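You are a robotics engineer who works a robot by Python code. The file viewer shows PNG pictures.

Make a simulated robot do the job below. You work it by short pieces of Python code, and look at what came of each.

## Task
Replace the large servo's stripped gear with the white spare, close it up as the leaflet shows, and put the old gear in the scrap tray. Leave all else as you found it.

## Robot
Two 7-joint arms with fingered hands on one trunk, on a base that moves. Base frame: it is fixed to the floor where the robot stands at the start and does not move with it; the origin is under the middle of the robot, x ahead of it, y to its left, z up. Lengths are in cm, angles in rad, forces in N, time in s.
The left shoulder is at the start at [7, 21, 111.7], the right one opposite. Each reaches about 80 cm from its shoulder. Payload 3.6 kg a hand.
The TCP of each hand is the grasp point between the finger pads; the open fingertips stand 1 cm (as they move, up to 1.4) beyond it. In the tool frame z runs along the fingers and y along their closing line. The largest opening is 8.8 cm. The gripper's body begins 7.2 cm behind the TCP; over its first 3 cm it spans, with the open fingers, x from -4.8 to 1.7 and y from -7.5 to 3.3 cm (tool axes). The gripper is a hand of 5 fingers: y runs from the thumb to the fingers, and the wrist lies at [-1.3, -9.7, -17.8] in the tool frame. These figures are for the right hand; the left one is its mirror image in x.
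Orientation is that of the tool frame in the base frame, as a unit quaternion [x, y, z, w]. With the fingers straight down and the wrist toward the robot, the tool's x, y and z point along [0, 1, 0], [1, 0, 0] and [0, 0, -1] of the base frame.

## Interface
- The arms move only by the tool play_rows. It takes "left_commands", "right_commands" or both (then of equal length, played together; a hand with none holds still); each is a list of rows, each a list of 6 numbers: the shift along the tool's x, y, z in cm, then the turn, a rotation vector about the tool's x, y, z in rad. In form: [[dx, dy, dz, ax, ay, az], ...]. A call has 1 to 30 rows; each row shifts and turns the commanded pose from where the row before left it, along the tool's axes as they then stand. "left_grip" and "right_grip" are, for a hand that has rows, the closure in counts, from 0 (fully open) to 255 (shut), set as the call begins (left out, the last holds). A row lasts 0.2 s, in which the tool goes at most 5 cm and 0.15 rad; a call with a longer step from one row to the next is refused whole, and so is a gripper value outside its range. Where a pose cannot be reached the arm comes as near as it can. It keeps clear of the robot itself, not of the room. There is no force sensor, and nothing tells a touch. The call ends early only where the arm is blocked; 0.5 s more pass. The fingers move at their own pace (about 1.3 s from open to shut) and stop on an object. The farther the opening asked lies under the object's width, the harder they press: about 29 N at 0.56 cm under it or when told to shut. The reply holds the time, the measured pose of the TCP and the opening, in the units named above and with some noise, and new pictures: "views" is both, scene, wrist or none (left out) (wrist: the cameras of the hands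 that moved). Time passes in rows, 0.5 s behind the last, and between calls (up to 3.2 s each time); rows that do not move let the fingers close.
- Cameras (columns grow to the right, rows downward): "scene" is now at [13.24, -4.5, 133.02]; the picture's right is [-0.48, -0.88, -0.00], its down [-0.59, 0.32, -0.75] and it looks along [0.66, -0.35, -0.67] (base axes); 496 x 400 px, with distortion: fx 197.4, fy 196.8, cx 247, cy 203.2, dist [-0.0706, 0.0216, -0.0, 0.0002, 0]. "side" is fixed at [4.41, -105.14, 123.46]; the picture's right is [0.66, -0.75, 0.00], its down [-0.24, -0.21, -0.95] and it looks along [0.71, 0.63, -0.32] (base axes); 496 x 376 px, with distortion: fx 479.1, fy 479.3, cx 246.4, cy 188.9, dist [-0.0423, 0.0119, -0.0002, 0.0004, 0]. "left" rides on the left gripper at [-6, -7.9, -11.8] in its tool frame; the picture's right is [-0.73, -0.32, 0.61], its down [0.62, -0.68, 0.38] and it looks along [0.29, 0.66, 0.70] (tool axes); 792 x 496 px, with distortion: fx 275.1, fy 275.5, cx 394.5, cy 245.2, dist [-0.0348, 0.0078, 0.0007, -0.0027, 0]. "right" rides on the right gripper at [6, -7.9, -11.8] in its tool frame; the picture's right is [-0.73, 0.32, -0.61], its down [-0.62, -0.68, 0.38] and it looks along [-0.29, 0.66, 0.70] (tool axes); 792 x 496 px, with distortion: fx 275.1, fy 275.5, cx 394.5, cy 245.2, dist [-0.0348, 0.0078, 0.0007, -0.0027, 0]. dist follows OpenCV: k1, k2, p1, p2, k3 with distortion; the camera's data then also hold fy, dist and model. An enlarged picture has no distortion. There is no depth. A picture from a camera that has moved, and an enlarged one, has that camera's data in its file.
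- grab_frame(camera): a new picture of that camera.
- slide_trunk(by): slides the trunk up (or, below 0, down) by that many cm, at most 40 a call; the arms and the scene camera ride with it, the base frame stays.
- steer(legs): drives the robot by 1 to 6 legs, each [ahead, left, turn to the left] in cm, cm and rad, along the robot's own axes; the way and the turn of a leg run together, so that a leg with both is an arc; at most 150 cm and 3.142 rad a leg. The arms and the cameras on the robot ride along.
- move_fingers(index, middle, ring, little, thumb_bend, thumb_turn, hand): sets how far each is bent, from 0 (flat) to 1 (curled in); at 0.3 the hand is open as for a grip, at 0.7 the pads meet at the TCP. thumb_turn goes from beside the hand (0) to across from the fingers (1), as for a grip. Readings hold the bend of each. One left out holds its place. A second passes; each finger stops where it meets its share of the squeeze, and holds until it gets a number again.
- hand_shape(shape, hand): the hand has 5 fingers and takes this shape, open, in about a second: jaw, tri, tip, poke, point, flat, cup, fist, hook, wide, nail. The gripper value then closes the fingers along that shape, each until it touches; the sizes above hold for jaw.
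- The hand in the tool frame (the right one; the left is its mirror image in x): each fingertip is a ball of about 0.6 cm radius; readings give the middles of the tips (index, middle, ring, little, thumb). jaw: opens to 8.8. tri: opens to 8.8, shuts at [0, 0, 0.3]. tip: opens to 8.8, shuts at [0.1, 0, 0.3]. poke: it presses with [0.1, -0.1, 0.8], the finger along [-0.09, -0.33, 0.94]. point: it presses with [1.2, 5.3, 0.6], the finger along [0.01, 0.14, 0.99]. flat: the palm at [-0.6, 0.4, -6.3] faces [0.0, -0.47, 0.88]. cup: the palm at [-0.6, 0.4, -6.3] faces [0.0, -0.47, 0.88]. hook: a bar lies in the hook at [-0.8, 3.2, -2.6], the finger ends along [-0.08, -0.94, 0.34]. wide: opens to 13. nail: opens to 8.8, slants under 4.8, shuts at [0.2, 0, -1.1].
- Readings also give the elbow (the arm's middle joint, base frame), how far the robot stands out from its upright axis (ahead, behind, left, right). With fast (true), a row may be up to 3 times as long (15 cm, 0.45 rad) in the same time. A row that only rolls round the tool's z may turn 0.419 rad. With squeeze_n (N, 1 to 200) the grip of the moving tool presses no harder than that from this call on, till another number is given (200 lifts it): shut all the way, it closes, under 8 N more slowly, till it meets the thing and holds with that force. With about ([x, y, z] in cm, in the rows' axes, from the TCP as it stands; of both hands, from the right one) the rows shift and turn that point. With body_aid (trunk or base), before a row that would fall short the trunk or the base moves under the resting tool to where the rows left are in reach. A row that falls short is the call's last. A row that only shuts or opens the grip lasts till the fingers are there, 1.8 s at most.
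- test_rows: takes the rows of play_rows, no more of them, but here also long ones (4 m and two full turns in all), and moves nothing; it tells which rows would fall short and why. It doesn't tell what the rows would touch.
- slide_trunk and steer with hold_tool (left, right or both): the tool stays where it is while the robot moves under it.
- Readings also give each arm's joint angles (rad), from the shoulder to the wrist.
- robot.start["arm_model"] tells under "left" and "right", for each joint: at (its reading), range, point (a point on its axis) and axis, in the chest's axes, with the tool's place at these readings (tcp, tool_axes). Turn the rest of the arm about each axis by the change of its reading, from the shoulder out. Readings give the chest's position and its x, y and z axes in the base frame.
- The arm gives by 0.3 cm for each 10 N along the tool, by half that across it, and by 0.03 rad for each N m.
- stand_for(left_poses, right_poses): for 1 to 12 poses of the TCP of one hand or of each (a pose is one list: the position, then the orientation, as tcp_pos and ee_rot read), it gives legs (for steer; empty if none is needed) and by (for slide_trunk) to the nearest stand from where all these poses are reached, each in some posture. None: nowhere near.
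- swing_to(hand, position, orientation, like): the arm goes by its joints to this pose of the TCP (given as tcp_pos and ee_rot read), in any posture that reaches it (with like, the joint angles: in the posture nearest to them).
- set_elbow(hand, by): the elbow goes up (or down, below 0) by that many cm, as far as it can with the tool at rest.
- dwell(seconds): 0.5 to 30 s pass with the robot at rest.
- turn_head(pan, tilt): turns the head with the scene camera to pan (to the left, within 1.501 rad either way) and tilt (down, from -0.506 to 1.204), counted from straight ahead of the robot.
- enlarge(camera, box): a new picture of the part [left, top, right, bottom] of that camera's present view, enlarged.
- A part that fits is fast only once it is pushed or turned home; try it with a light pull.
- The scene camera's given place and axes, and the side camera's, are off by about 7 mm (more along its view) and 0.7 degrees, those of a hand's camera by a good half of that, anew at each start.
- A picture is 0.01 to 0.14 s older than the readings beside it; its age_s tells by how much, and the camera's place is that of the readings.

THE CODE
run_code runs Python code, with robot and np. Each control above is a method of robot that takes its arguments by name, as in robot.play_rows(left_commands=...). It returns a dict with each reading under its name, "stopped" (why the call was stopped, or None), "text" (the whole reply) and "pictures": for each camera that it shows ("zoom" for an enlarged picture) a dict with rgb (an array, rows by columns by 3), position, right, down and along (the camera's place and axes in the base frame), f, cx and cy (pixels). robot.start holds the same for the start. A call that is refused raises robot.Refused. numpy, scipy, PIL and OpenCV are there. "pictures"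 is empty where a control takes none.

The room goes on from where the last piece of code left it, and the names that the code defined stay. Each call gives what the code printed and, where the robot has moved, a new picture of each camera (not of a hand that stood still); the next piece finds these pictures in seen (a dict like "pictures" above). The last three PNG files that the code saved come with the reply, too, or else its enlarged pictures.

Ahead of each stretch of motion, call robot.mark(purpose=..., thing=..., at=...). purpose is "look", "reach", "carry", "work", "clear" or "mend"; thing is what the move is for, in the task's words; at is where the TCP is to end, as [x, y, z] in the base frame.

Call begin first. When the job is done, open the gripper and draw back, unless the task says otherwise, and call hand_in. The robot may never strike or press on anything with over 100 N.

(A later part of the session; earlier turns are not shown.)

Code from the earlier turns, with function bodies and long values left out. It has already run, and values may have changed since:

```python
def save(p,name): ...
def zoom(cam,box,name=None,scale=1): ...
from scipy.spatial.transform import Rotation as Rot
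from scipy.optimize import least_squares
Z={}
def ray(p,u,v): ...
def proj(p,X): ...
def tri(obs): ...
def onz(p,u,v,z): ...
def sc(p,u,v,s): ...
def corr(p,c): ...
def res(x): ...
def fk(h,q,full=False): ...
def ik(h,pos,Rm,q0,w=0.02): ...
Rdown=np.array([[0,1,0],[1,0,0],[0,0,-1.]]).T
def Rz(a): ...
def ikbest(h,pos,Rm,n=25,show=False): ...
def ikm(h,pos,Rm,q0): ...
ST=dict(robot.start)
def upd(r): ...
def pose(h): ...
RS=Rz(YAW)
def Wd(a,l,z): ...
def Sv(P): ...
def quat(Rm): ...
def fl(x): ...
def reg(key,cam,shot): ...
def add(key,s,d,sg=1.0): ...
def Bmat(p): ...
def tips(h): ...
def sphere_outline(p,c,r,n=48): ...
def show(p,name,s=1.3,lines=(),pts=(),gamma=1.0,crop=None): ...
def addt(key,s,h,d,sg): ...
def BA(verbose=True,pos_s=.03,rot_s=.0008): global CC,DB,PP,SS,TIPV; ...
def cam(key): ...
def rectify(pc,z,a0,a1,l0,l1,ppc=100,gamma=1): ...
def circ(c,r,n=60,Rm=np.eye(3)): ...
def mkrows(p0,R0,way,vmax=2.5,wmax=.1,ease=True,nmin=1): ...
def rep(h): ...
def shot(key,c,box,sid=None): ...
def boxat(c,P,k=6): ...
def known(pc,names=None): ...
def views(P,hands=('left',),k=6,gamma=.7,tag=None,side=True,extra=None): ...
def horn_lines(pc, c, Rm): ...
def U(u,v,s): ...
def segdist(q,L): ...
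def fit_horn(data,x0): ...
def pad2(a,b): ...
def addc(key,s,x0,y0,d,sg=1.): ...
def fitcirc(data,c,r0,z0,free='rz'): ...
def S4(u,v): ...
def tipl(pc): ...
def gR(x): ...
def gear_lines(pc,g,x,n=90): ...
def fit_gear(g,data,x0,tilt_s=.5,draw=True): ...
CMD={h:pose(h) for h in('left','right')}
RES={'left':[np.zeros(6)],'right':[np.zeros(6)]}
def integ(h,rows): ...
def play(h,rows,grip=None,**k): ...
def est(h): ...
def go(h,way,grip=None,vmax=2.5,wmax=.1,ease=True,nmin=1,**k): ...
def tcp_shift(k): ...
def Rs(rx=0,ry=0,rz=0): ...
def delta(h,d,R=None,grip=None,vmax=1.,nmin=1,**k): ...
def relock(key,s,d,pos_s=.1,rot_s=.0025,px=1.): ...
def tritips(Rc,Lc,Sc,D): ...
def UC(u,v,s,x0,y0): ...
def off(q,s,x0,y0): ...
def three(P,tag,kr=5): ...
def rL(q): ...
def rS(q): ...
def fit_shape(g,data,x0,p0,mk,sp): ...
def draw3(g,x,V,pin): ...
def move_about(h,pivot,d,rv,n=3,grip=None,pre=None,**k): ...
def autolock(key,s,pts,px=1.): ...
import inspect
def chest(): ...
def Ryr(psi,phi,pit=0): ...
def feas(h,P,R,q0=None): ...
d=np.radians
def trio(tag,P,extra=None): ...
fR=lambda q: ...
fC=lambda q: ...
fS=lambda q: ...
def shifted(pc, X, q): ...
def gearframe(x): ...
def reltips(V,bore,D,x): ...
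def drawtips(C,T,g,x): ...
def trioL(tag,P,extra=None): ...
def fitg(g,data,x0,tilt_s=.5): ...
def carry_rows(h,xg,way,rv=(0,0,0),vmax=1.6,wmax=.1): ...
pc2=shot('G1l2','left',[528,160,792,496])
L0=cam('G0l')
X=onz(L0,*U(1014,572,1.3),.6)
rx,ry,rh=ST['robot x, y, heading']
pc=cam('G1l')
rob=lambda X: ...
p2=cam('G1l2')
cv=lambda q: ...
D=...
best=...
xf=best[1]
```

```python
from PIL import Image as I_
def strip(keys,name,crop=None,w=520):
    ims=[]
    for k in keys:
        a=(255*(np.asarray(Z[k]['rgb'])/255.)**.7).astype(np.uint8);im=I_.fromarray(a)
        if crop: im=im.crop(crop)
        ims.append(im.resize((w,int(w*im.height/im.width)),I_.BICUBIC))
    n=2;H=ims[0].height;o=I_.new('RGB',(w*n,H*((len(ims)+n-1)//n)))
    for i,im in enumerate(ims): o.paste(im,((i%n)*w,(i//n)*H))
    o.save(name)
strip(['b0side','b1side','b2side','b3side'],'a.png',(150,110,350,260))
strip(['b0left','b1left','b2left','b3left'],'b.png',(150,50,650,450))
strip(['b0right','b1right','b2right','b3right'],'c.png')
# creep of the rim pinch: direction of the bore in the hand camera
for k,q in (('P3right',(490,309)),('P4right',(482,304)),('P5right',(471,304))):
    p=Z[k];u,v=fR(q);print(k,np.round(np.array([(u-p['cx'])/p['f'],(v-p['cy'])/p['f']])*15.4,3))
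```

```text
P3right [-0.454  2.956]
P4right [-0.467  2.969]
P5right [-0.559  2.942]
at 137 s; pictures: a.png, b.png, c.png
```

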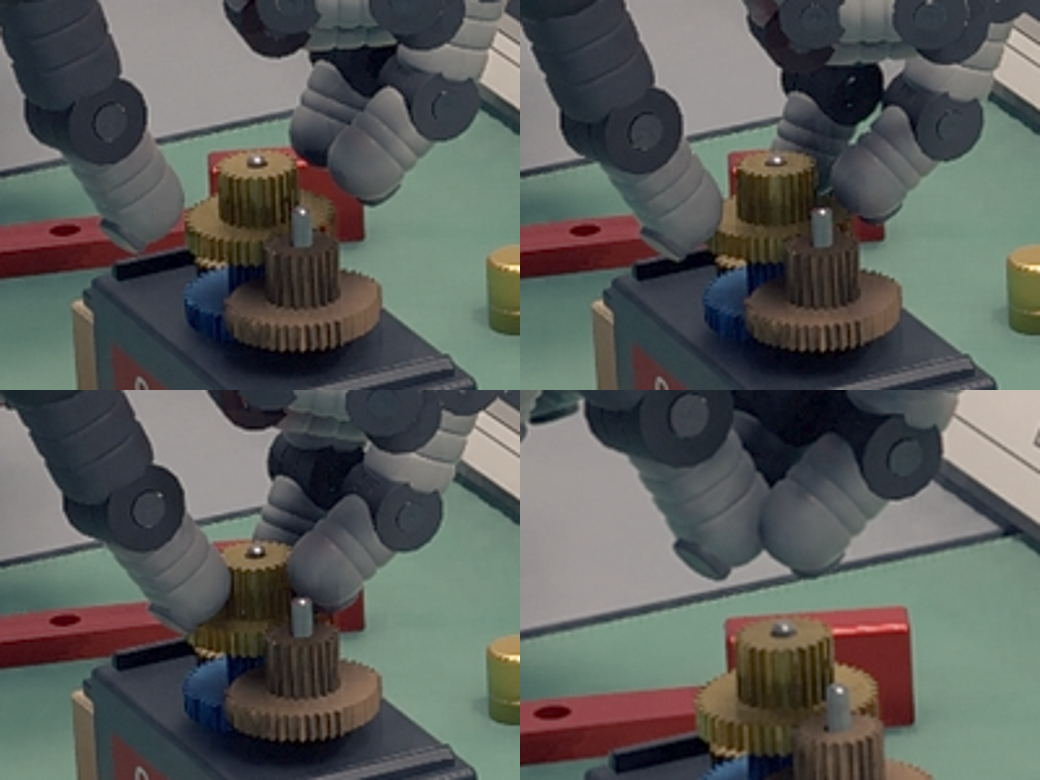

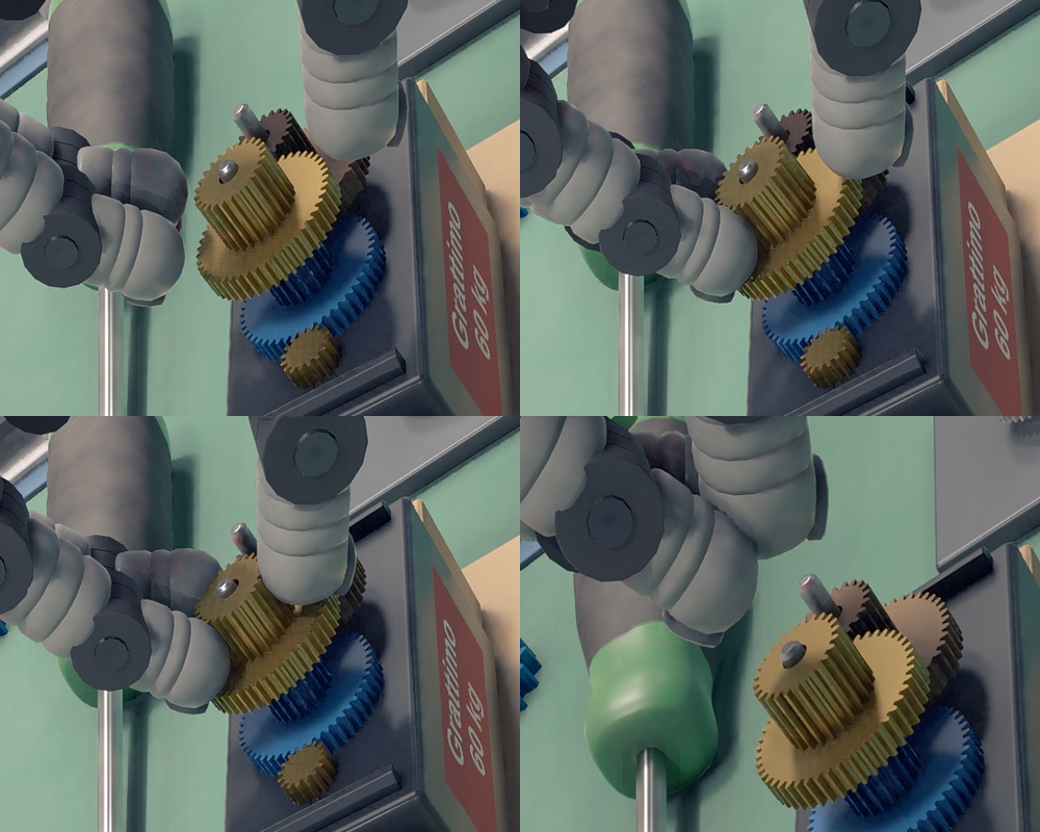

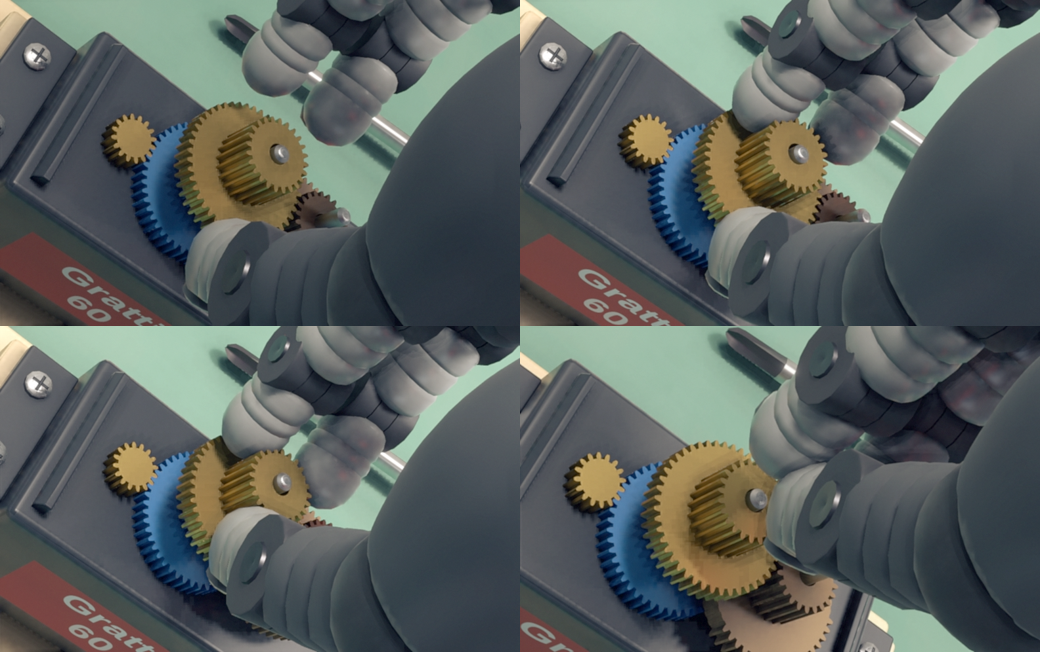

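```python
p=cam('P0right')
for q in [(335,285),(250,140),(190,10)]: print('skirting foot',Sv(onz(p,*U(*q,1.3),0)))
def Rrob(psi,phi,pit=0): return (Rot.from_euler('z',psi)*Rot.from_euler('y',pit)*Rot.from_euler('x',phi)).as_matrix()@Rdown
def feasR(h,P,R,zc,q0=None):
    c=np.array([.15,0,zc]);q0=np.array(ST[h+'_joint angles']) if q0 is None else q0
    q,e,m=ikm(h,np.array(P)-c,R,q0);return q,e,m,c+fk(h,q,True)[2][3]
qR0=np.array([1.46,.57,-1.63,1.91,1.19,-.88,.41]);qL0=np.array(ST['left_joint angles'])
for zc in (48,54):
  for (gx,gy) in ((40,0),(46,0),(43,-8)):
    for psi in (20,40):
      o=[];q=qR0
      for phi,z in ((-20,1.3),(0,1.3),(45,8),(80,10)):
        q,e,m,el=feasR('right',(gx,gy,z),Rrob(d(psi),d(phi)),zc,q);o.append((phi,round(e,1),round(m,2)))
      q=qL0
      for pit in (0,-25,-40):
        q,e,m,el=feasR('left',(gx,gy,10),Rrob(d(psi-90),0,d(pit)),zc,q);o.append(('L',pit,round(e,1),round(m,2)))
      print(zc,gx,gy,psi,o)
```

```text
skirting foot [-14.889  56.963   0.   ]
skirting foot [-27.416  56.706   0.   ]
skirting foot [-38.483  57.656   0.   ]
48 40 0 20 [(-20, np.float64(0.0), np.float64(0.07)), (0, np.float64(0.0), np.float64(0.28)), (45, np.float64(0.0), np.float64(0.66)), (80, np.float64(0.0), np.float64(0.56)), ('L', 0, np.float64(0.0), np.float64(0.58)), ('L', -25, np.float64(0.0), np.float64(0.59)), ('L', -40, np.float64(0.0), np.float64(0.7))]
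48 40 0 40 [(-20, np.float64(0.0), np.float64(0.36)), (0, np.float64(0.0), np.float64(0.51)), (45, np.float64(0.0), np.float64(0.71)), (80, np.float64(0.0), np.float64(0.34)), ('L', 0, np.float64(0.0), np.float64(0.49)), ('L', -25, np.float64(0.0), np.float64(0.46)), ('L', -40, np.float64(0.0), np.float64(0.55))]
48 46 0 20 [(-20, np.float64(0.0), np.float64(0.16)), (0, np.float64(0.0), np.float64(0.4)), (45, np.float64(0.0), np.float64(0.87)), (80, np.float64(0.0), np.float64(0.51)), ('L', 0, np.float64(0.0), np.float64(0.62)), ('L', -25, np.float64(0.0), np.float64(0.81)), ('L', -40, np.float64(0.0), np.float64(0.68))]
48 46 0 40 [(-20, np.float64(0.0), np.float64(0.36)), (0, np.float64(0.0), np.float64(0.6)), (45, np.float64(0.0), np.float64(0.62)), (80, np.float64(0.0), np.float64(0.24)), ('L', 0, np.float64(0.0), np.float64(0.56)), ('L', -25, np.float64(0.0), np.float64(0.64)), ('L', -40, np.float64(0.0), np.float64(0.72))]
48 43 -8 20 [(-20, np.float64(0.0), np.float64(0.1)), (0, np.float64(0.0), np.float64(0.45)), (45, np.float64(0.0), np.float64(0.75)), (80, np.float64(0.0), np.float64(0.43)), ('L', 0, np.float64(0.0), np.float64(0.58)), ('L', -25, np.float64(0.0), np.float64(0.78)), ('L', -40, np.float64(0.0), np.float64(0.76))]
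48 43 -8 40 [(-20, np.float64(0.0), np.float64(0.4)), (0, np.float64(0.0), np.float64(0.65)), (45, np.float64(0.0), np.float64(0.58)), (80, np.float64(0.0), np.float64(0.19)), ('L', 0, np.float64(0.0), np.float64(0.48)), ('L', -25, np.float64(0.0), np.float64(0.65)), ('L', -40, np.float64(0.0), np.float64(0.72))]
54 40 0 20 [(-20, np.float64(0.0), np.float64(0.36)), (0, np.float64(0.0), np.float64(0.47)), (45, np.float64(0.0), np.float64(0.87)), (80, np.float64(0.0), np.float64(0.49)), ('L', 0, np.float64(0.0), np.float64(0.64)), ('L', -25, np.float64(0.0), np.float64(0.79)), ('L', -40, np.float64(0.0), np.float64(0.67))]
54 40 0 40 [(-20, np.float64(0.0), np.float64(0.49)), (0, np.float64(0.0), np.float64(0.64)), (45, np.float64(0.0), np.float64(0.68)), (80, np.float64(0.0), np.float64(0.25)), ('L', 0, np.float64(0.0), np.float64(0.55)), ('L', -25, np.float64(0.0), np.float64(0.66)), ('L', -40, np.float64(0.0), np.float64(0.78))]
54 46 0 20 [(-20, np.float64(0.0), np.float64(0.36)), (0, np.float64(0.0), np.float64(0.53)), (45, np.float64(0.0), np.float64(0.87)), (80, np.float64(0.0), np.float64(0.43)), ('L', 0, np.float64(0.0), np.float64(0.66)), ('L', -25, np.float64(0.0), np.float64(0.79)), ('L', -40, np.float64(0.0), np.float64(0.62))]
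54 46 0 40 [(-20, np.float64(0.0), np.float64(0.51)), (0, np.float64(0.0), np.float64(0.72)), (45, np.float64(0.0), np.float64(0.59)), (80, np.float64(0.2), np.float64(0.02)), ('L', 0, np.float64(0.0), np.float64(0.62)), ('L', -25, np.float64(0.0), np.float64(0.84)), ('L', -40, np.float64(0.0), np.float64(0.93))]
54 43 -8 20 [(-20, np.float64(0.0), np.float64(0.44)), (0, np.float64(0.0), np.float64(0.58)), (45, np.float64(0.0), np.float64(0.78)), (80, np.float64(0.0), np.float64(0.35)), ('L', 0, np.float64(0.0), np.float64(0.63)), ('L', -25, np.float64(0.0), np.float64(0.79)), ('L', -40, np.float64(0.0), np.float64(0.63))]
54 43 -8 40 [(-20, np.float64(0.0), np.float64(0.58)), (0, np.float64(0.0), np.float64(0.75)), (45, np.float64(0.0), np.float64(0.55)), (80, np.float64(0.0), np.float64(0.06)), ('L', 0, np.float64(0.0), np.float64(0.54)), ('L', -25, np.float64(0.0), np.float64(0.78)), ('L', -40, np.float64(0.0), np.float64(0.76))]
at 137 s; pictures: none, as the robot has not moved
```

```python
print('table FL corner',Sv(onz(cam('B0sd'),*U(128,222,2),79.7)))
for zc in (48,52):
  for (gx,gy) in ((38,22),(42,22),(40,16)):
      o=[];q=qR0
      for phi,z in ((-20,1.3),(-10,1.3),(0,1.3)):
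        q,e,m,el=feasR('right',(gx,gy,z),Rrob(d(20),d(phi)),zc,q);o.append((phi,float(round(e,1)),float(round(m,2)),el.round().tolist()))
      print(zc,gx,gy,o)
for zc in (48,52):
  for (gx,gy,gz) in ((42,0,10),(42,8,10),(44,4,14)):
    for psi in (20,30):
      q,e,m,el=feasR('right',(gx,gy,gz),Rrob(d(psi),d(80)),zc,qR0);o=[(float(round(e,1)),float(round(m,2)),el.round().tolist())]
      q,e,m,el=feasR('left',(gx,gy,gz),Rrob(d(psi-90),0,d(-30)),zc,qL0);o.append((float(round(e,1)),float(round(m,2)),el.round().tolist()))
      print(zc,gx,gy,gz,psi,o)
pc=shot('G2c','scene',[0,200,248,400]);show(pc,'a.png',2,gamma=.6)
pc=shot('G2s','side',[0,100,300,376]);show(pc,'b.png',2,gamma=.6)
```

```text
table FL corner [-10.538  52.761  79.7  ]
48 38 22 [(-20, 1.1, 0.0, [22.0, -6.0, 26.0]), (-10, 0.0, 0.05, [22.0, -8.0, 25.0]), (0, 0.0, 0.16, [25.0, -11.0, 25.0])]
48 42 22 [(-20, 1.7, 0.0, [24.0, -6.0, 27.0]), (-10, 0.0, 0.01, [25.0, -7.0, 28.0]), (0, 0.0, 0.13, [26.0, -10.0, 27.0])]
48 40 16 [(-20, 0.0, 0.03, [30.0, -9.0, 32.0]), (-10, 0.0, 0.13, [31.0, -12.0, 31.0]), (0, 0.0, 0.24, [30.0, -16.0, 28.0])]
52 38 22 [(-20, 1.9, 0.0, [21.0, -6.0, 29.0]), (-10, 0.0, 0.0, [22.0, -6.0, 29.0]), (0, 0.0, 0.12, [23.0, -10.0, 28.0])]
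52 42 22 [(-20, 2.6, 0.0, [23.0, -6.0, 30.0]), (-10, 0.8, 0.0, [23.0, -6.0, 31.0]), (0, 0.0, 0.07, [24.0, -8.0, 30.0])]
52 40 16 [(-20, 0.0, 0.09, [19.0, -9.0, 26.0]), (-10, 0.0, 0.21, [20.0, -12.0, 26.0]), (0, 0.0, 0.32, [24.0, -16.0, 27.0])]
48 42 0 10 20 [(0.0, 0.9, [24.0, -38.0, 30.0]), (0.0, 0.69, [16.0, 37.0, 23.0])]
48 42 0 10 30 [(0.0, 0.72, [27.0, -36.0, 31.0]), (0.0, 0.56, [28.0, 40.0, 36.0])]
48 42 8 10 20 [(0.0, 0.91, [26.0, -33.0, 27.0]), (0.0, 0.68, [20.0, 45.0, 33.0])]
48 42 8 10 30 [(0.0, 0.82, [29.0, -31.0, 29.0]), (0.0, 0.59, [21.0, 45.0, 35.0])]
48 44 4 14 20 [(0.0, 0.9, [27.0, -37.0, 31.0]), (0.0, 0.63, [25.0, 43.0, 37.0])]
48 44 4 14 30 [(0.0, 0.77, [30.0, -35.0, 33.0]), (0.0, 0.54, [27.0, 43.0, 40.0])]
52 42 0 10 20 [(0.0, 0.8, [24.0, -36.0, 31.0]), (0.0, 0.82, [24.0, 39.0, 34.0])]
52 42 0 10 30 [(0.0, 0.62, [26.0, -34.0, 32.0]), (0.0, 0.73, [26.0, 39.0, 36.0])]
52 42 8 10 20 [(0.0, 0.83, [25.0, -31.0, 29.0]), (0.0, 0.81, [19.0, 43.0, 34.0])]
52 42 8 10 30 [(0.0, 0.74, [28.0, -29.0, 31.0]), (0.0, 0.72, [18.0, 44.0, 34.0])]
52 44 4 14 20 [(0.0, 0.92, [26.0, -35.0, 33.0]), (0.0, 0.75, [24.0, 42.0, 37.0])]
52 44 4 14 30 [(0.0, 0.74, [29.0, -33.0, 34.0]), (0.0, 0.65, [26.0, 42.0, 40.0])]
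at 137 s; pictures: a.png, b.png
```

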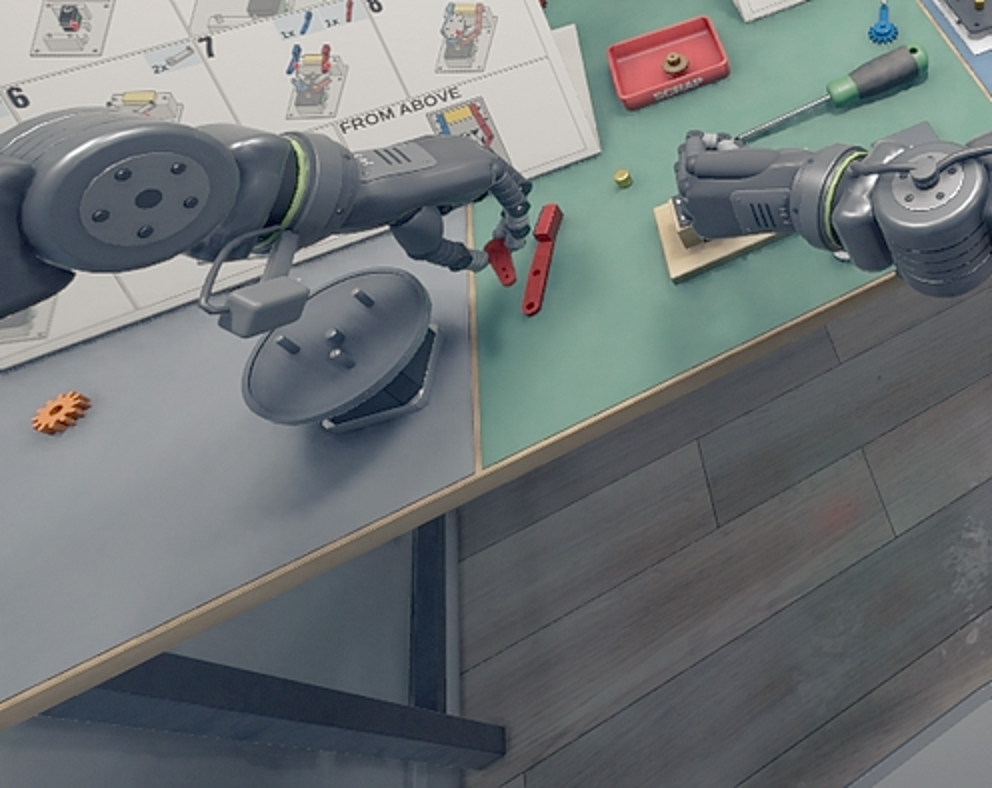

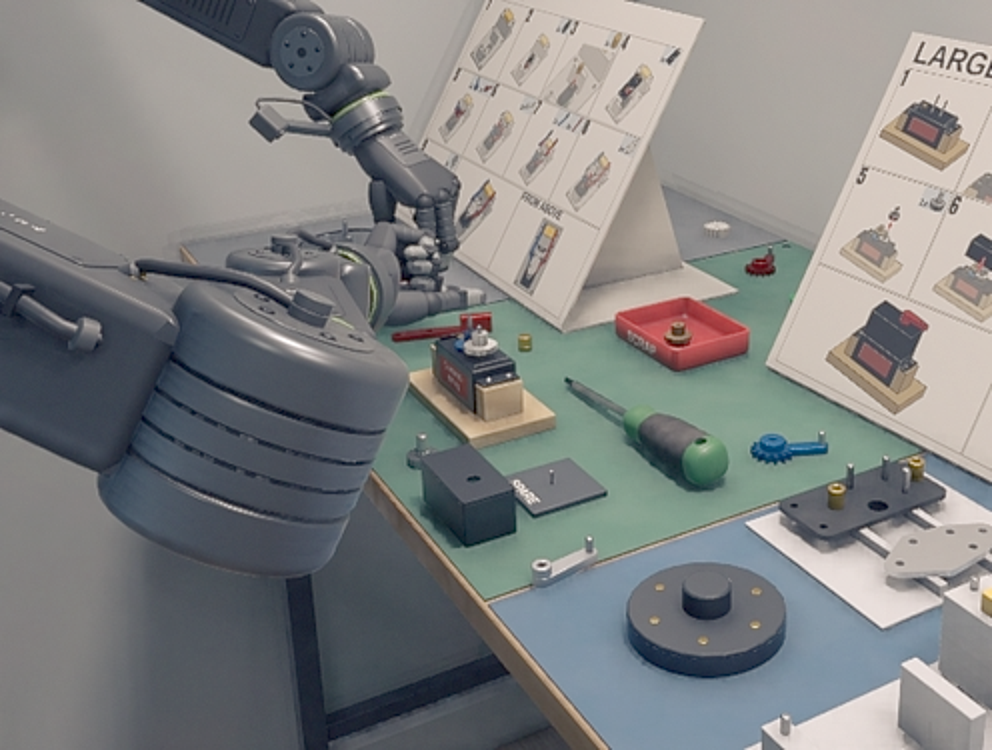

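```python
def play2(lr,rr,lg=None,rg=None,**k):
    n=max(len(lr),len(rr));lr=lr+[[0.]*6]*(n-len(lr));rr=rr+[[0.]*6]*(n-len(rr))
    a=dict(left_commands=lr,right_commands=rr)
    if lg is not None: a['left_grip']=int(lg)
    if rg is not None: a['right_grip']=int(rg)
    r=upd(robot.play_rows(**a,**k))
    for h,rows in (('left',lr),('right',rr)):
        integ(h,rows);rep(h);p,R=pose(h);e=np.r_[(p-CMD[h][0])@RS,Rot.from_matrix(RS.T@R@CMD[h][1].T@RS).as_rotvec()];RES[h].append(e);print('   meas-cmd',e)
    return r
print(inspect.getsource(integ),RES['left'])
if not len(RES['left']): RES['left'].append(np.zeros(6))
pl,Rl=est('left');print(Sv(pl))
rr=mkrows(*est('right'),[(Wd(-1.5,-1.5,91),Ryr(d(90),d(-66))),(Wd(-6,-8,93),Ryr(d(72),d(-22))),(Wd(-9.8,-14,93),Ryr(d(20),d(5)))],vmax=2,wmax=.14)
lr=mkrows(pl,Rl,[(Wd(.6,12.6,85),Rl),(Wd(0,10.8,82.6),Rl),(Wd(0,10.8,81.35),Rl)],vmax=.8,nmin=len(rr))
print(len(lr),len(rr));t=robot.test_rows(left_commands=lr,right_commands=rr+[[0.]*6]*(len(lr)-len(rr)));print(t['text'][:200])
```

```text
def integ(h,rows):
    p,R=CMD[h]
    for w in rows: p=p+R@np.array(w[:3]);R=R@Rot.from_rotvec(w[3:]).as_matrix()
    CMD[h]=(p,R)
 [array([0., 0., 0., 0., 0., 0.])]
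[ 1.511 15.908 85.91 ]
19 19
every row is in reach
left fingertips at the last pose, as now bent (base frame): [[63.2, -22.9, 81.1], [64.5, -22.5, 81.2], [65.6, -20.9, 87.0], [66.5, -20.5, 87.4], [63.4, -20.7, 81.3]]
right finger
at 137 s; pictures: scene, side
```

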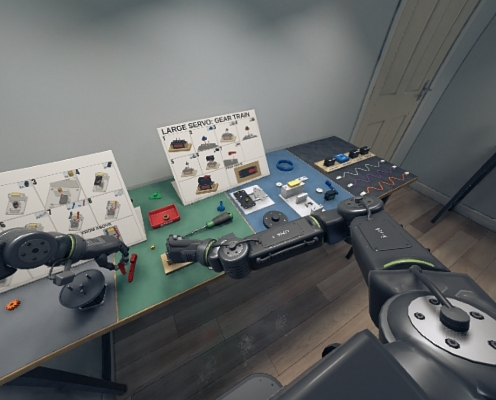

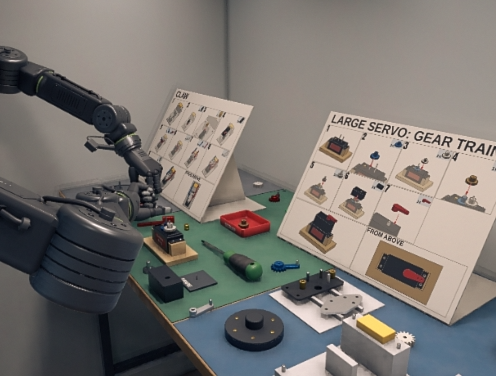

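```python
robot.mark(purpose='mend',thing='horn',at=fl(Wd(0,11,81.1)))
r=play2(lr,rr,rg=150)
V=views(pose('left')[0]+[0,0,-.5],hands=('left','right'),k=5,tag='H0',gamma=.7)
```

```text
left t 141.7 tcp [ 0.061 10.957 81.45 ] rot [-0.     0.003 -1.074] w 0.83 q [1.702, 0.607, -2.159, 1.714, 1.628, -0.403, -0.024]
   tips [[-0.66, 0.95, 0.37], [0.63, 0.97, 0.27], [2.12, -0.43, -5.41], [3.05, -0.46, -5.9], [0.01, -1.07, 0.16]] [0.66, 0.67, 1.0, 1.0, 0.66, 1.0]
   tipsS [[-0.07, 9.81, 81.08], [1.08, 10.4, 81.18], [-0.44, 11.9, 81.29]]
   meas-cmd [0.06  0.157 0.1   0.    0.    0.   ]
right t 141.7 tcp [ -9.848 -14.101  93.04 ] rot [0.09  0.015 0.341] w 3.57 q [1.564, 1.265, -1.611, 2.409, 1.075, -1.054, 0.962]
   tips [[0.06, 2.43, 0.31], [-0.65, -0.33, -3.95], [-2.08, -0.56, -4.66], [-3.11, -0.57, -5.18], [0.0, -2.53, 0.25]] [0.53, 0.93, 0.95, 0.96, 0.54, 1.0]
   tipsS [[-7.59, -13.2, 92.74], [-9.82, -15.16, 96.91], [-12.24, -14.93, 92.79]]
   meas-cmd [ 0.103 -0.09  -0.097  0.002 -0.001 -0.005]
at 142 s; pictures: scene, right, left, side, a.png, b.png, c.png
```

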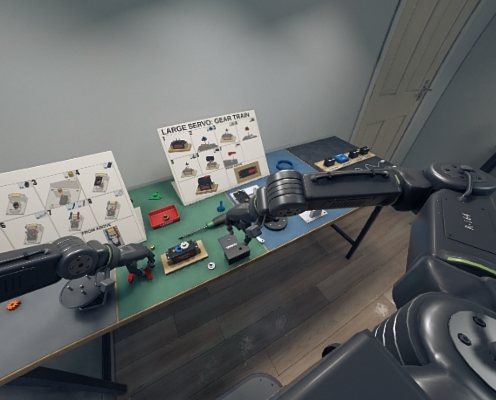

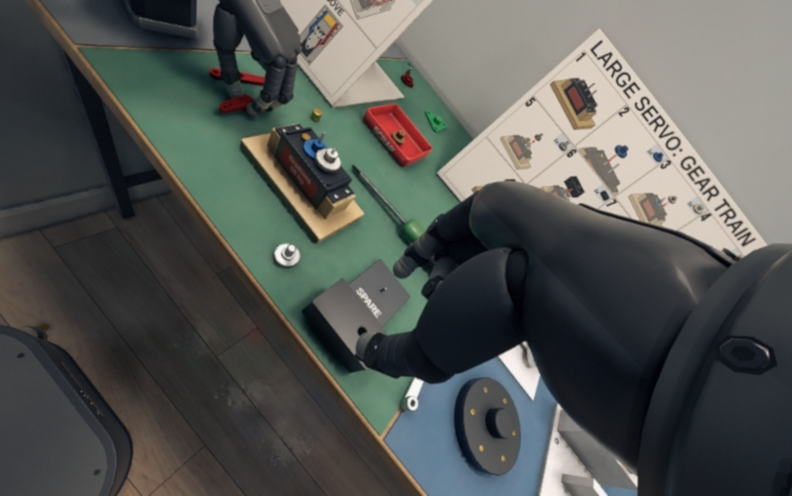

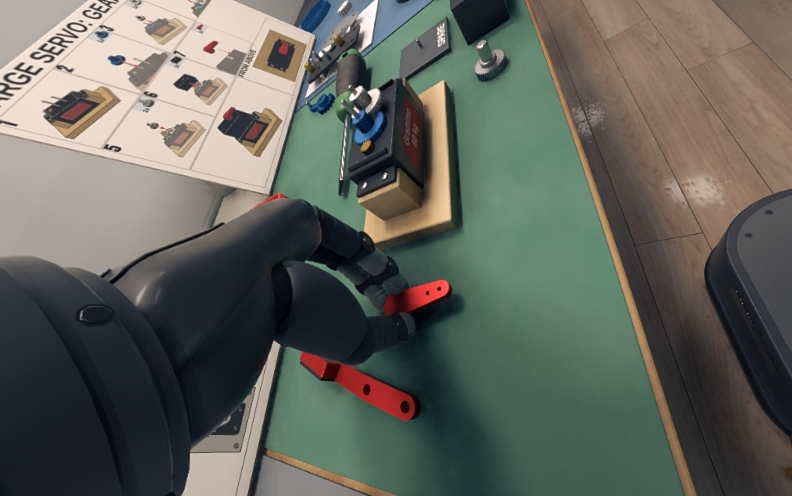

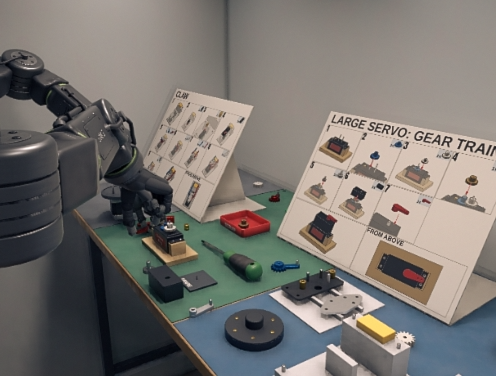

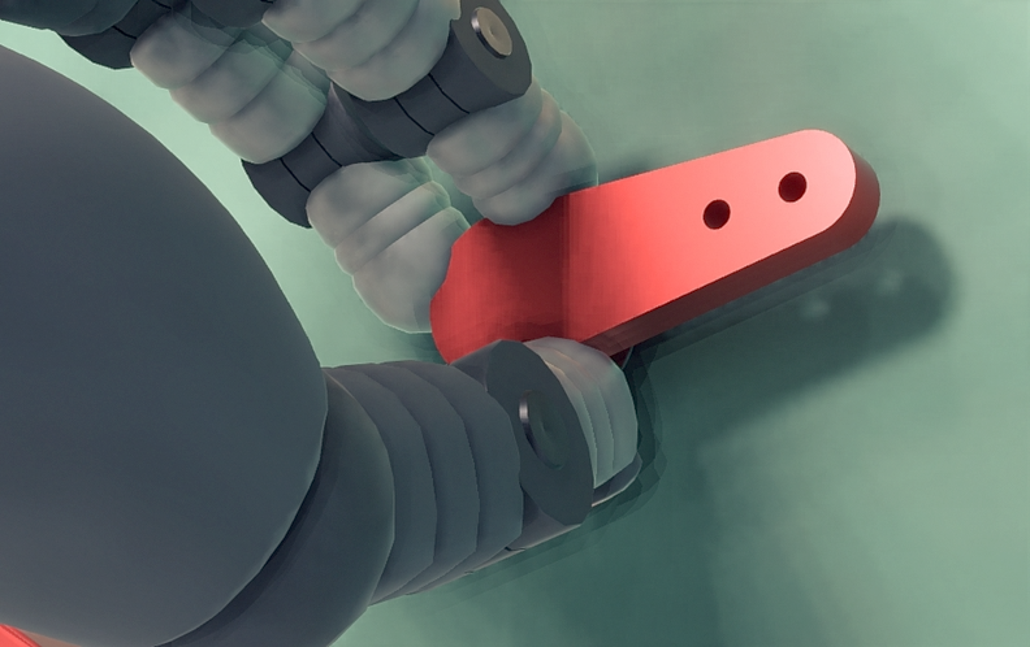

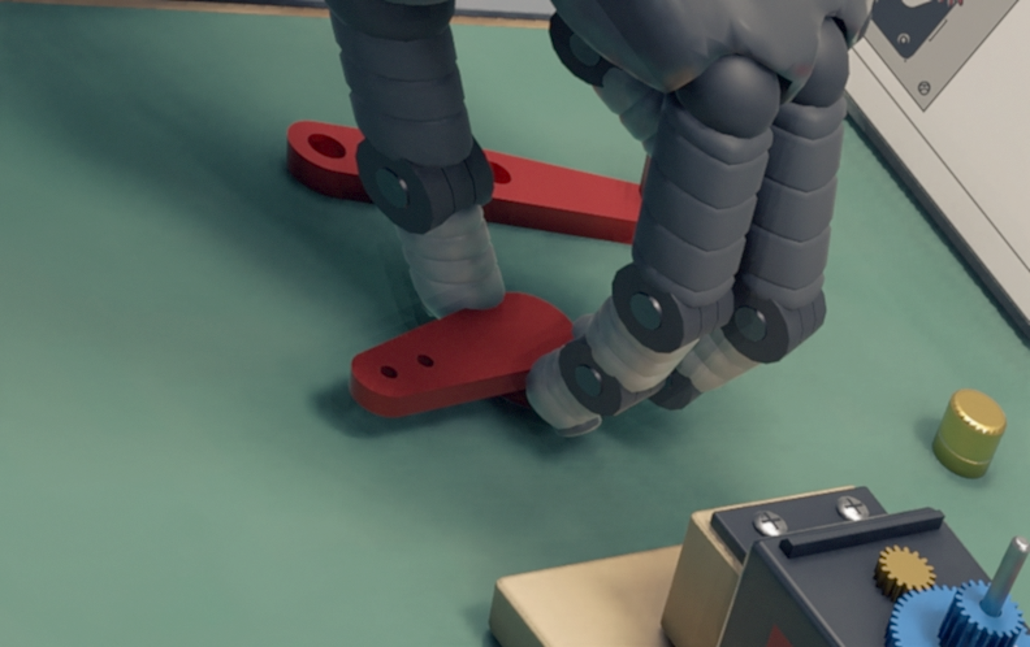

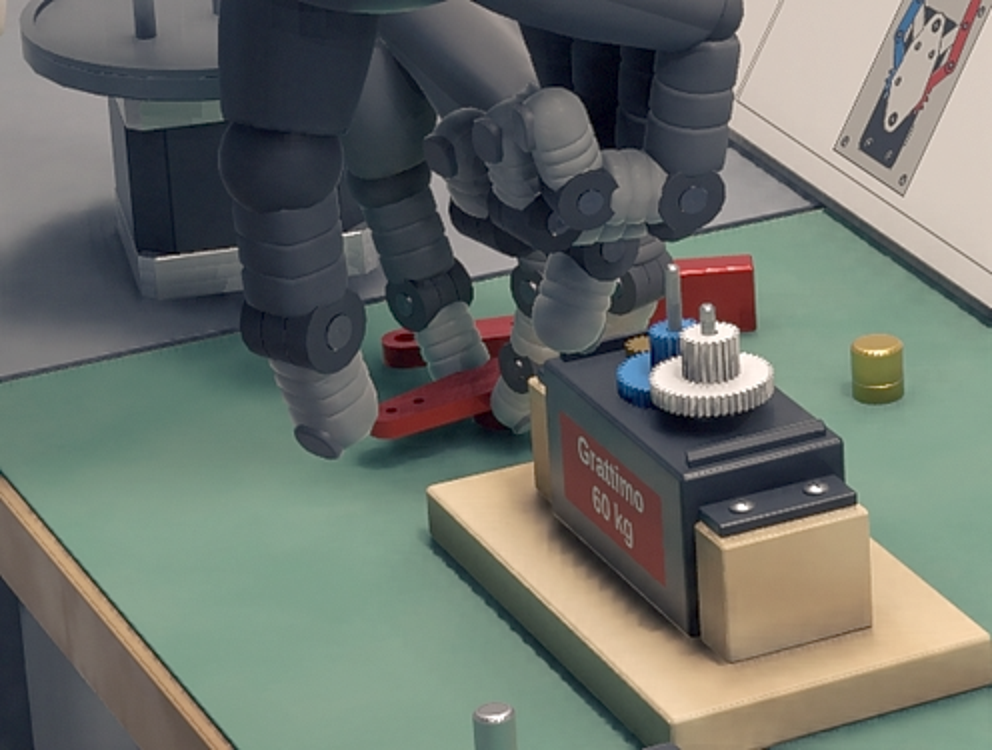

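```python
xh=fit_horn([(V['left'],1.3,[(717,213),(793,186)],[(600,184),(700,158),(810,129),(852,155),(845,215),(700,290),(600,335),(432,310),(450,255)]),(V['right'],1.3,[(425,360),(389,372)],[(352,365),(375,388),(450,382),(520,372),(570,325),(530,294),(420,325)]),(V['side'],2,[(418,401),(391,409)],[])],np.array([0,10.9,81.4,0,0,-1.37]))
Rm=RS@Rot.from_rotvec(xh[3:]).as_matrix();c=Wd(*xh[:3])
print('hub lowest',Sv(c+circ([0,0,-1.15],.745)@Rm.T)[:,2].min(),'tip bottom',Sv(c+Rm@[0,-3.45,-.45]))
show(V['left'],'a.png',1.3,gamma=.7,lines=horn_lines(V['left'],c,Rm));show(V['right'],'b.png',1.3,gamma=.7,lines=horn_lines(V['right'],c,Rm),pts=known(V['right']))
```

```text
horn [ 0.025 10.789 81.188  0.031 -0.021 -1.358] rms 1.4599858374730146
hub lowest 80.01324056880993 tip bottom [-3.331 10.066 80.62 ]
at 142 s; pictures: a.png, b.png
```

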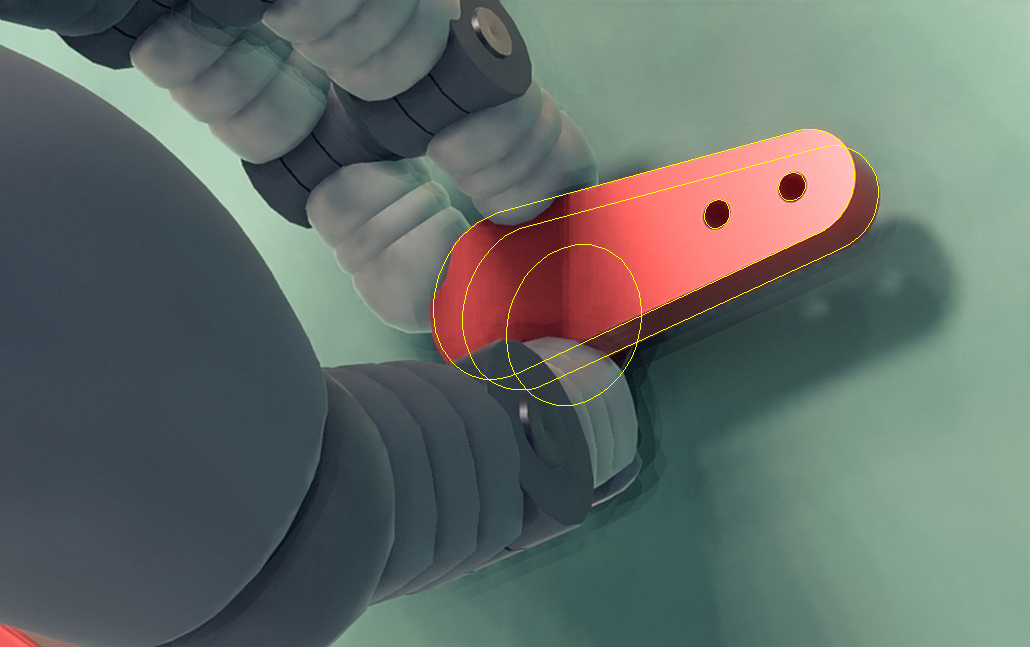

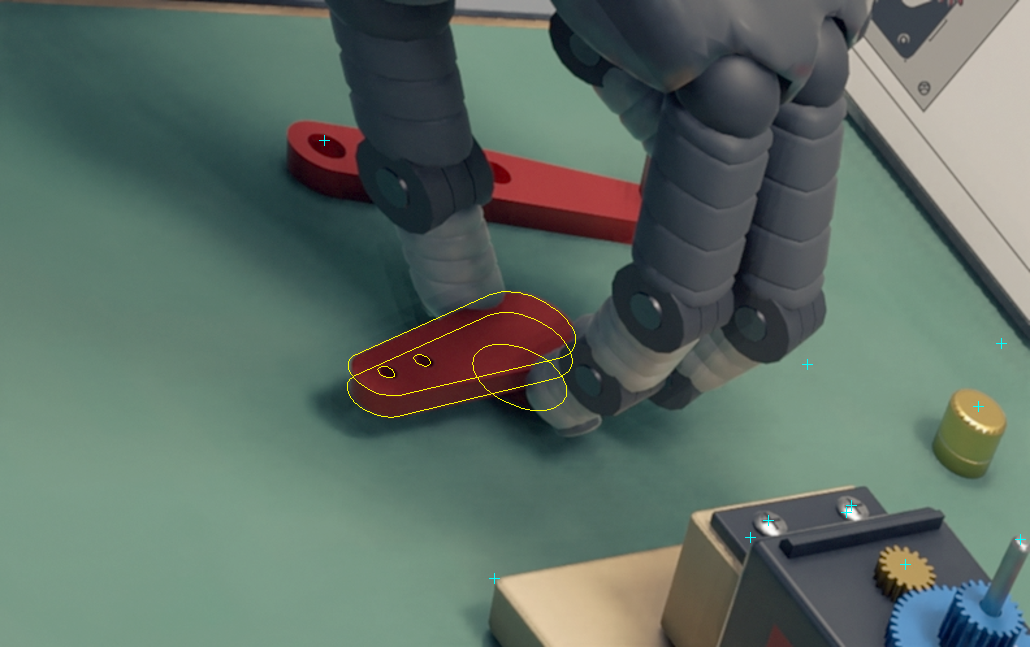

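```python
r=delta('left',(0,0,-.17),vmax=.2)
r=play('left',[[0]*6]*2,grip=150)
pl,Rl=est('left');s0=Sv(pl)
r=go('left',[(Wd(s0[0],s0[1],84),Rl),(Wd(-2,9,90),Rl),(Wd(-4.5,5,94),Ryr(d(-60),0))],vmax=2.2)
print(ST['stands out'],Sv(np.array(ST['left_elbow'])),Sv(np.array(ST['right_elbow'])))
V=views(Wd(-1,10.6,80.5),hands=('left','right'),k=5,tag='H1',gamma=.7)
```

```text
left t 142.5 tcp [ 0.032 10.721 81.2  ] rot [-0.     0.003 -1.074] w 0.83 q [1.7, 0.607, -2.162, 1.717, 1.62, -0.4, -0.016]
   tips [[-0.66, 0.95, 0.37], [0.63, 0.97, 0.27], [2.12, -0.43, -5.41], [3.05, -0.46, -5.9], [0.01, -1.07, 0.16]] [0.66, 0.67, 1.0, 1.0, 0.66, 1.0]
   tipsS [[-0.1, 9.57, 80.83], [1.05, 10.17, 80.93], [-0.47, 11.67, 81.04]]
   meas-cmd [ 0.032 -0.079  0.02   0.     0.     0.   ] mean [0.031 0.026 0.04  0.    0.    0.   ]
left t 144.3 tcp [ 0.057 10.707 81.22 ] rot [-0.     0.003 -1.074] w 3.61 q [1.7, 0.606, -2.161, 1.716, 1.62, -0.4, -0.016]
   tips [[-0.81, 2.33, 0.27], [0.72, 2.45, 0.37], [2.12, -0.61, -4.73], [2.91, -0.74, -5.16], [0.03, -2.39, 0.34]] [0.53, 0.54, 0.95, 0.96, 0.54, 1.0]
   tipsS [[0.45, 8.27, 80.95], [1.86, 8.9, 80.84], [-1.06, 12.82, 80.89]]
   meas-cmd [ 0.057 -0.093  0.04   0.     0.     0.   ] mean [ 0.037 -0.004  0.04   0.     0.     0.   ]
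left t 146.9 tcp [-4.529  5.051 94.03 ] rot [-0.002  0.001 -1.044] w 3.61 q [2.004, 0.562, -2.086, 1.965, 1.585, -0.569, 0.372]
   tips [[-0.81, 2.33, 0.27], [0.72, 2.45, 0.37], [2.15, -0.63, -4.62], [2.91, -0.74, -5.16], [0.03, -2.39, 0.34]] [0.53, 0.54, 0.95, 0.96, 0.54, 1.0]
   tipsS [[-4.06, 2.63, 93.76], [-2.68, 3.29, 93.66], [-5.71, 7.13, 93.69]]
   meas-cmd [ 0.008  0.048  0.07  -0.001  0.002  0.003] mean [ 0.031  0.007  0.046 -0.     0.     0.001]
[52.9, 26.7, 42.4, 55.7] [-19.758  39.322 122.02 ] [-32.766 -45.407 111.4  ]
at 147 s; pictures: scene, left, side, a.png, b.png, c.png
```

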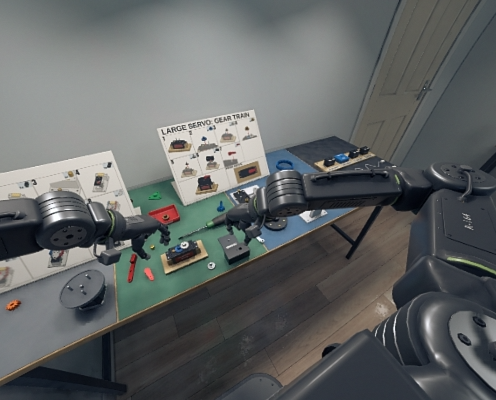

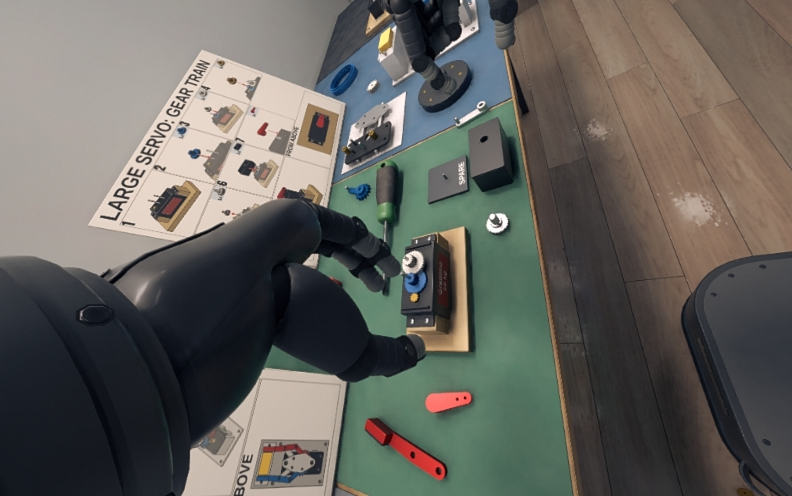

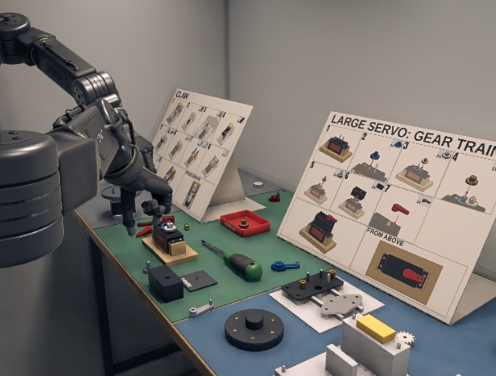

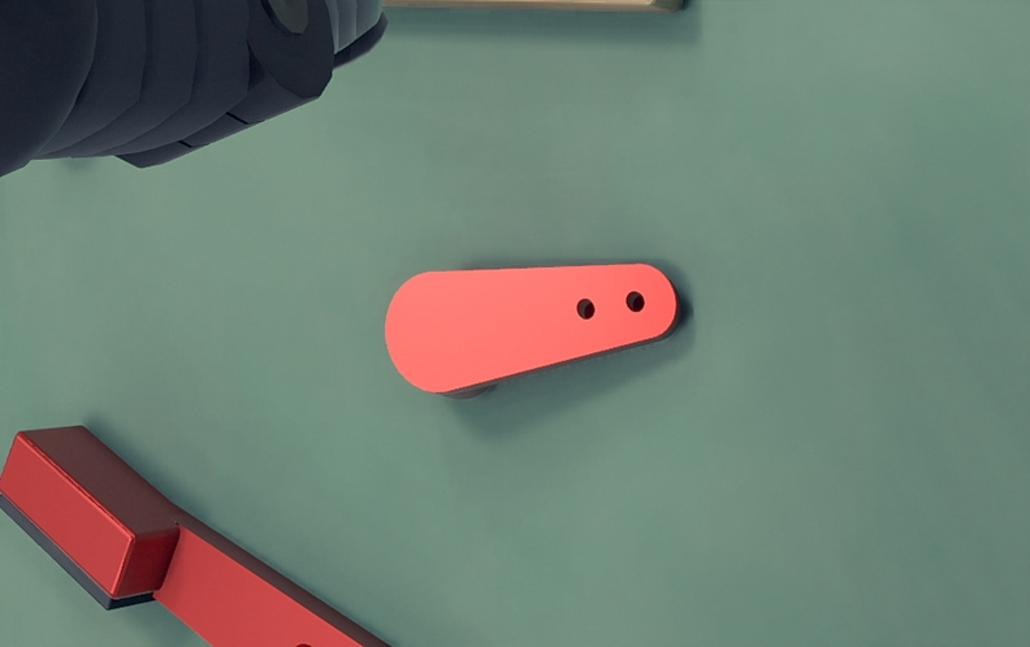

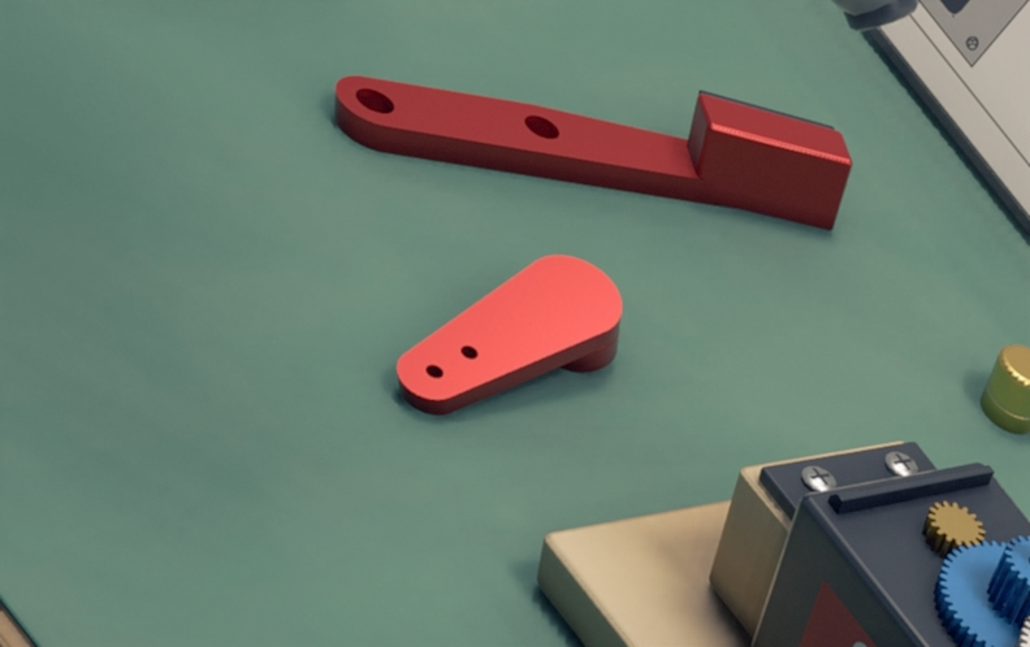

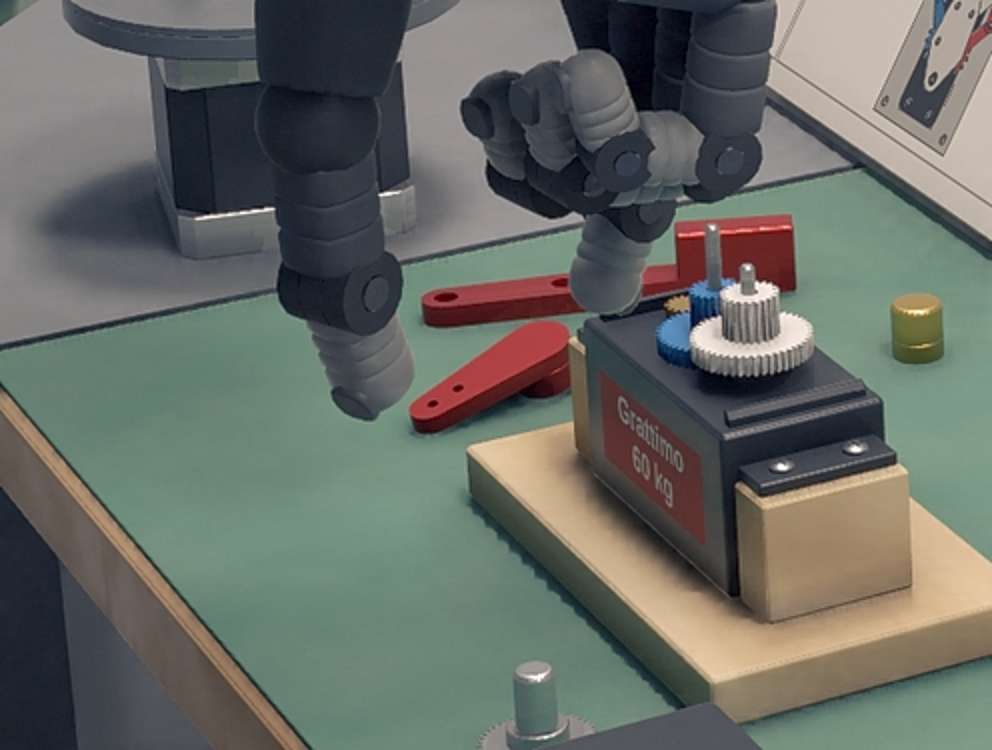

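```python
xh=fit_horn([(V['left'],1.3,[(585,308),(635,301)],[(385,330),(400,288),(440,271),(540,267),(645,264),(677,300),(655,335),(550,364),(440,392),(400,372)]),(V['right'],1.3,[(469,352),(434,371)],[(397,368),(420,341),(500,285),(555,255),(605,272),(622,305),(590,340),(500,378),(435,401)]),(V['side'],2,[(457,388),(432,404)],[])],np.array([0,10.9,81.1,0.2,-.1,-1.37]))
XH_MAT=xh.copy()
robot.mark(purpose='mend',thing='brass gear',at=fl(Wd(-31.4,26.3,1.5)))
r=upd(robot.steer(legs=[[-8,0,0],[-11,4,0]]));print(ST['robot x, y, heading'],ST['stands out'])
r=upd(robot.turn_head(pan=.55,tilt=1.15));print(ST['head pan, tilt'])
def rob(X):
    rx,ry,rh=ST['robot x, y, heading'];return Rz(-rh)@(np.array(X)-[rx,ry,0])
Gf=Wd(*xf[:3]);print(rob(Gf),'robot in servo frame',Sv(np.r_[ST['robot x, y, heading'][:2],0]))
pc=shot('G3c','scene',[0,0,496,400]);show(pc,'a.png',2,gamma=.6,pts=[proj(pc,Gf)])
pc=shot('G3l','left',[0,0,792,496]);show(pc,'b.png',1.3,gamma=.6,pts=[proj(pc,Gf)])
pc=shot('G3r','right',[0,0,792,496]);show(pc,'c.png',1.3,gamma=.6,pts=[proj(pc,Gf)])
```

```text
horn [-0.001 10.863 80.823  0.307 -0.052 -1.312] rms 2.210100427130594
[-5.75, -5.86, -0.261] [52.7, 26.7, 42.2, 55.6]
[0.548, 1.15]
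[39.707 18.022  1.227] robot in servo frame [-71.083   7.837   0.   ]
at 151 s; pictures: scene, right, left, side, a.png, b.png, c.png
```

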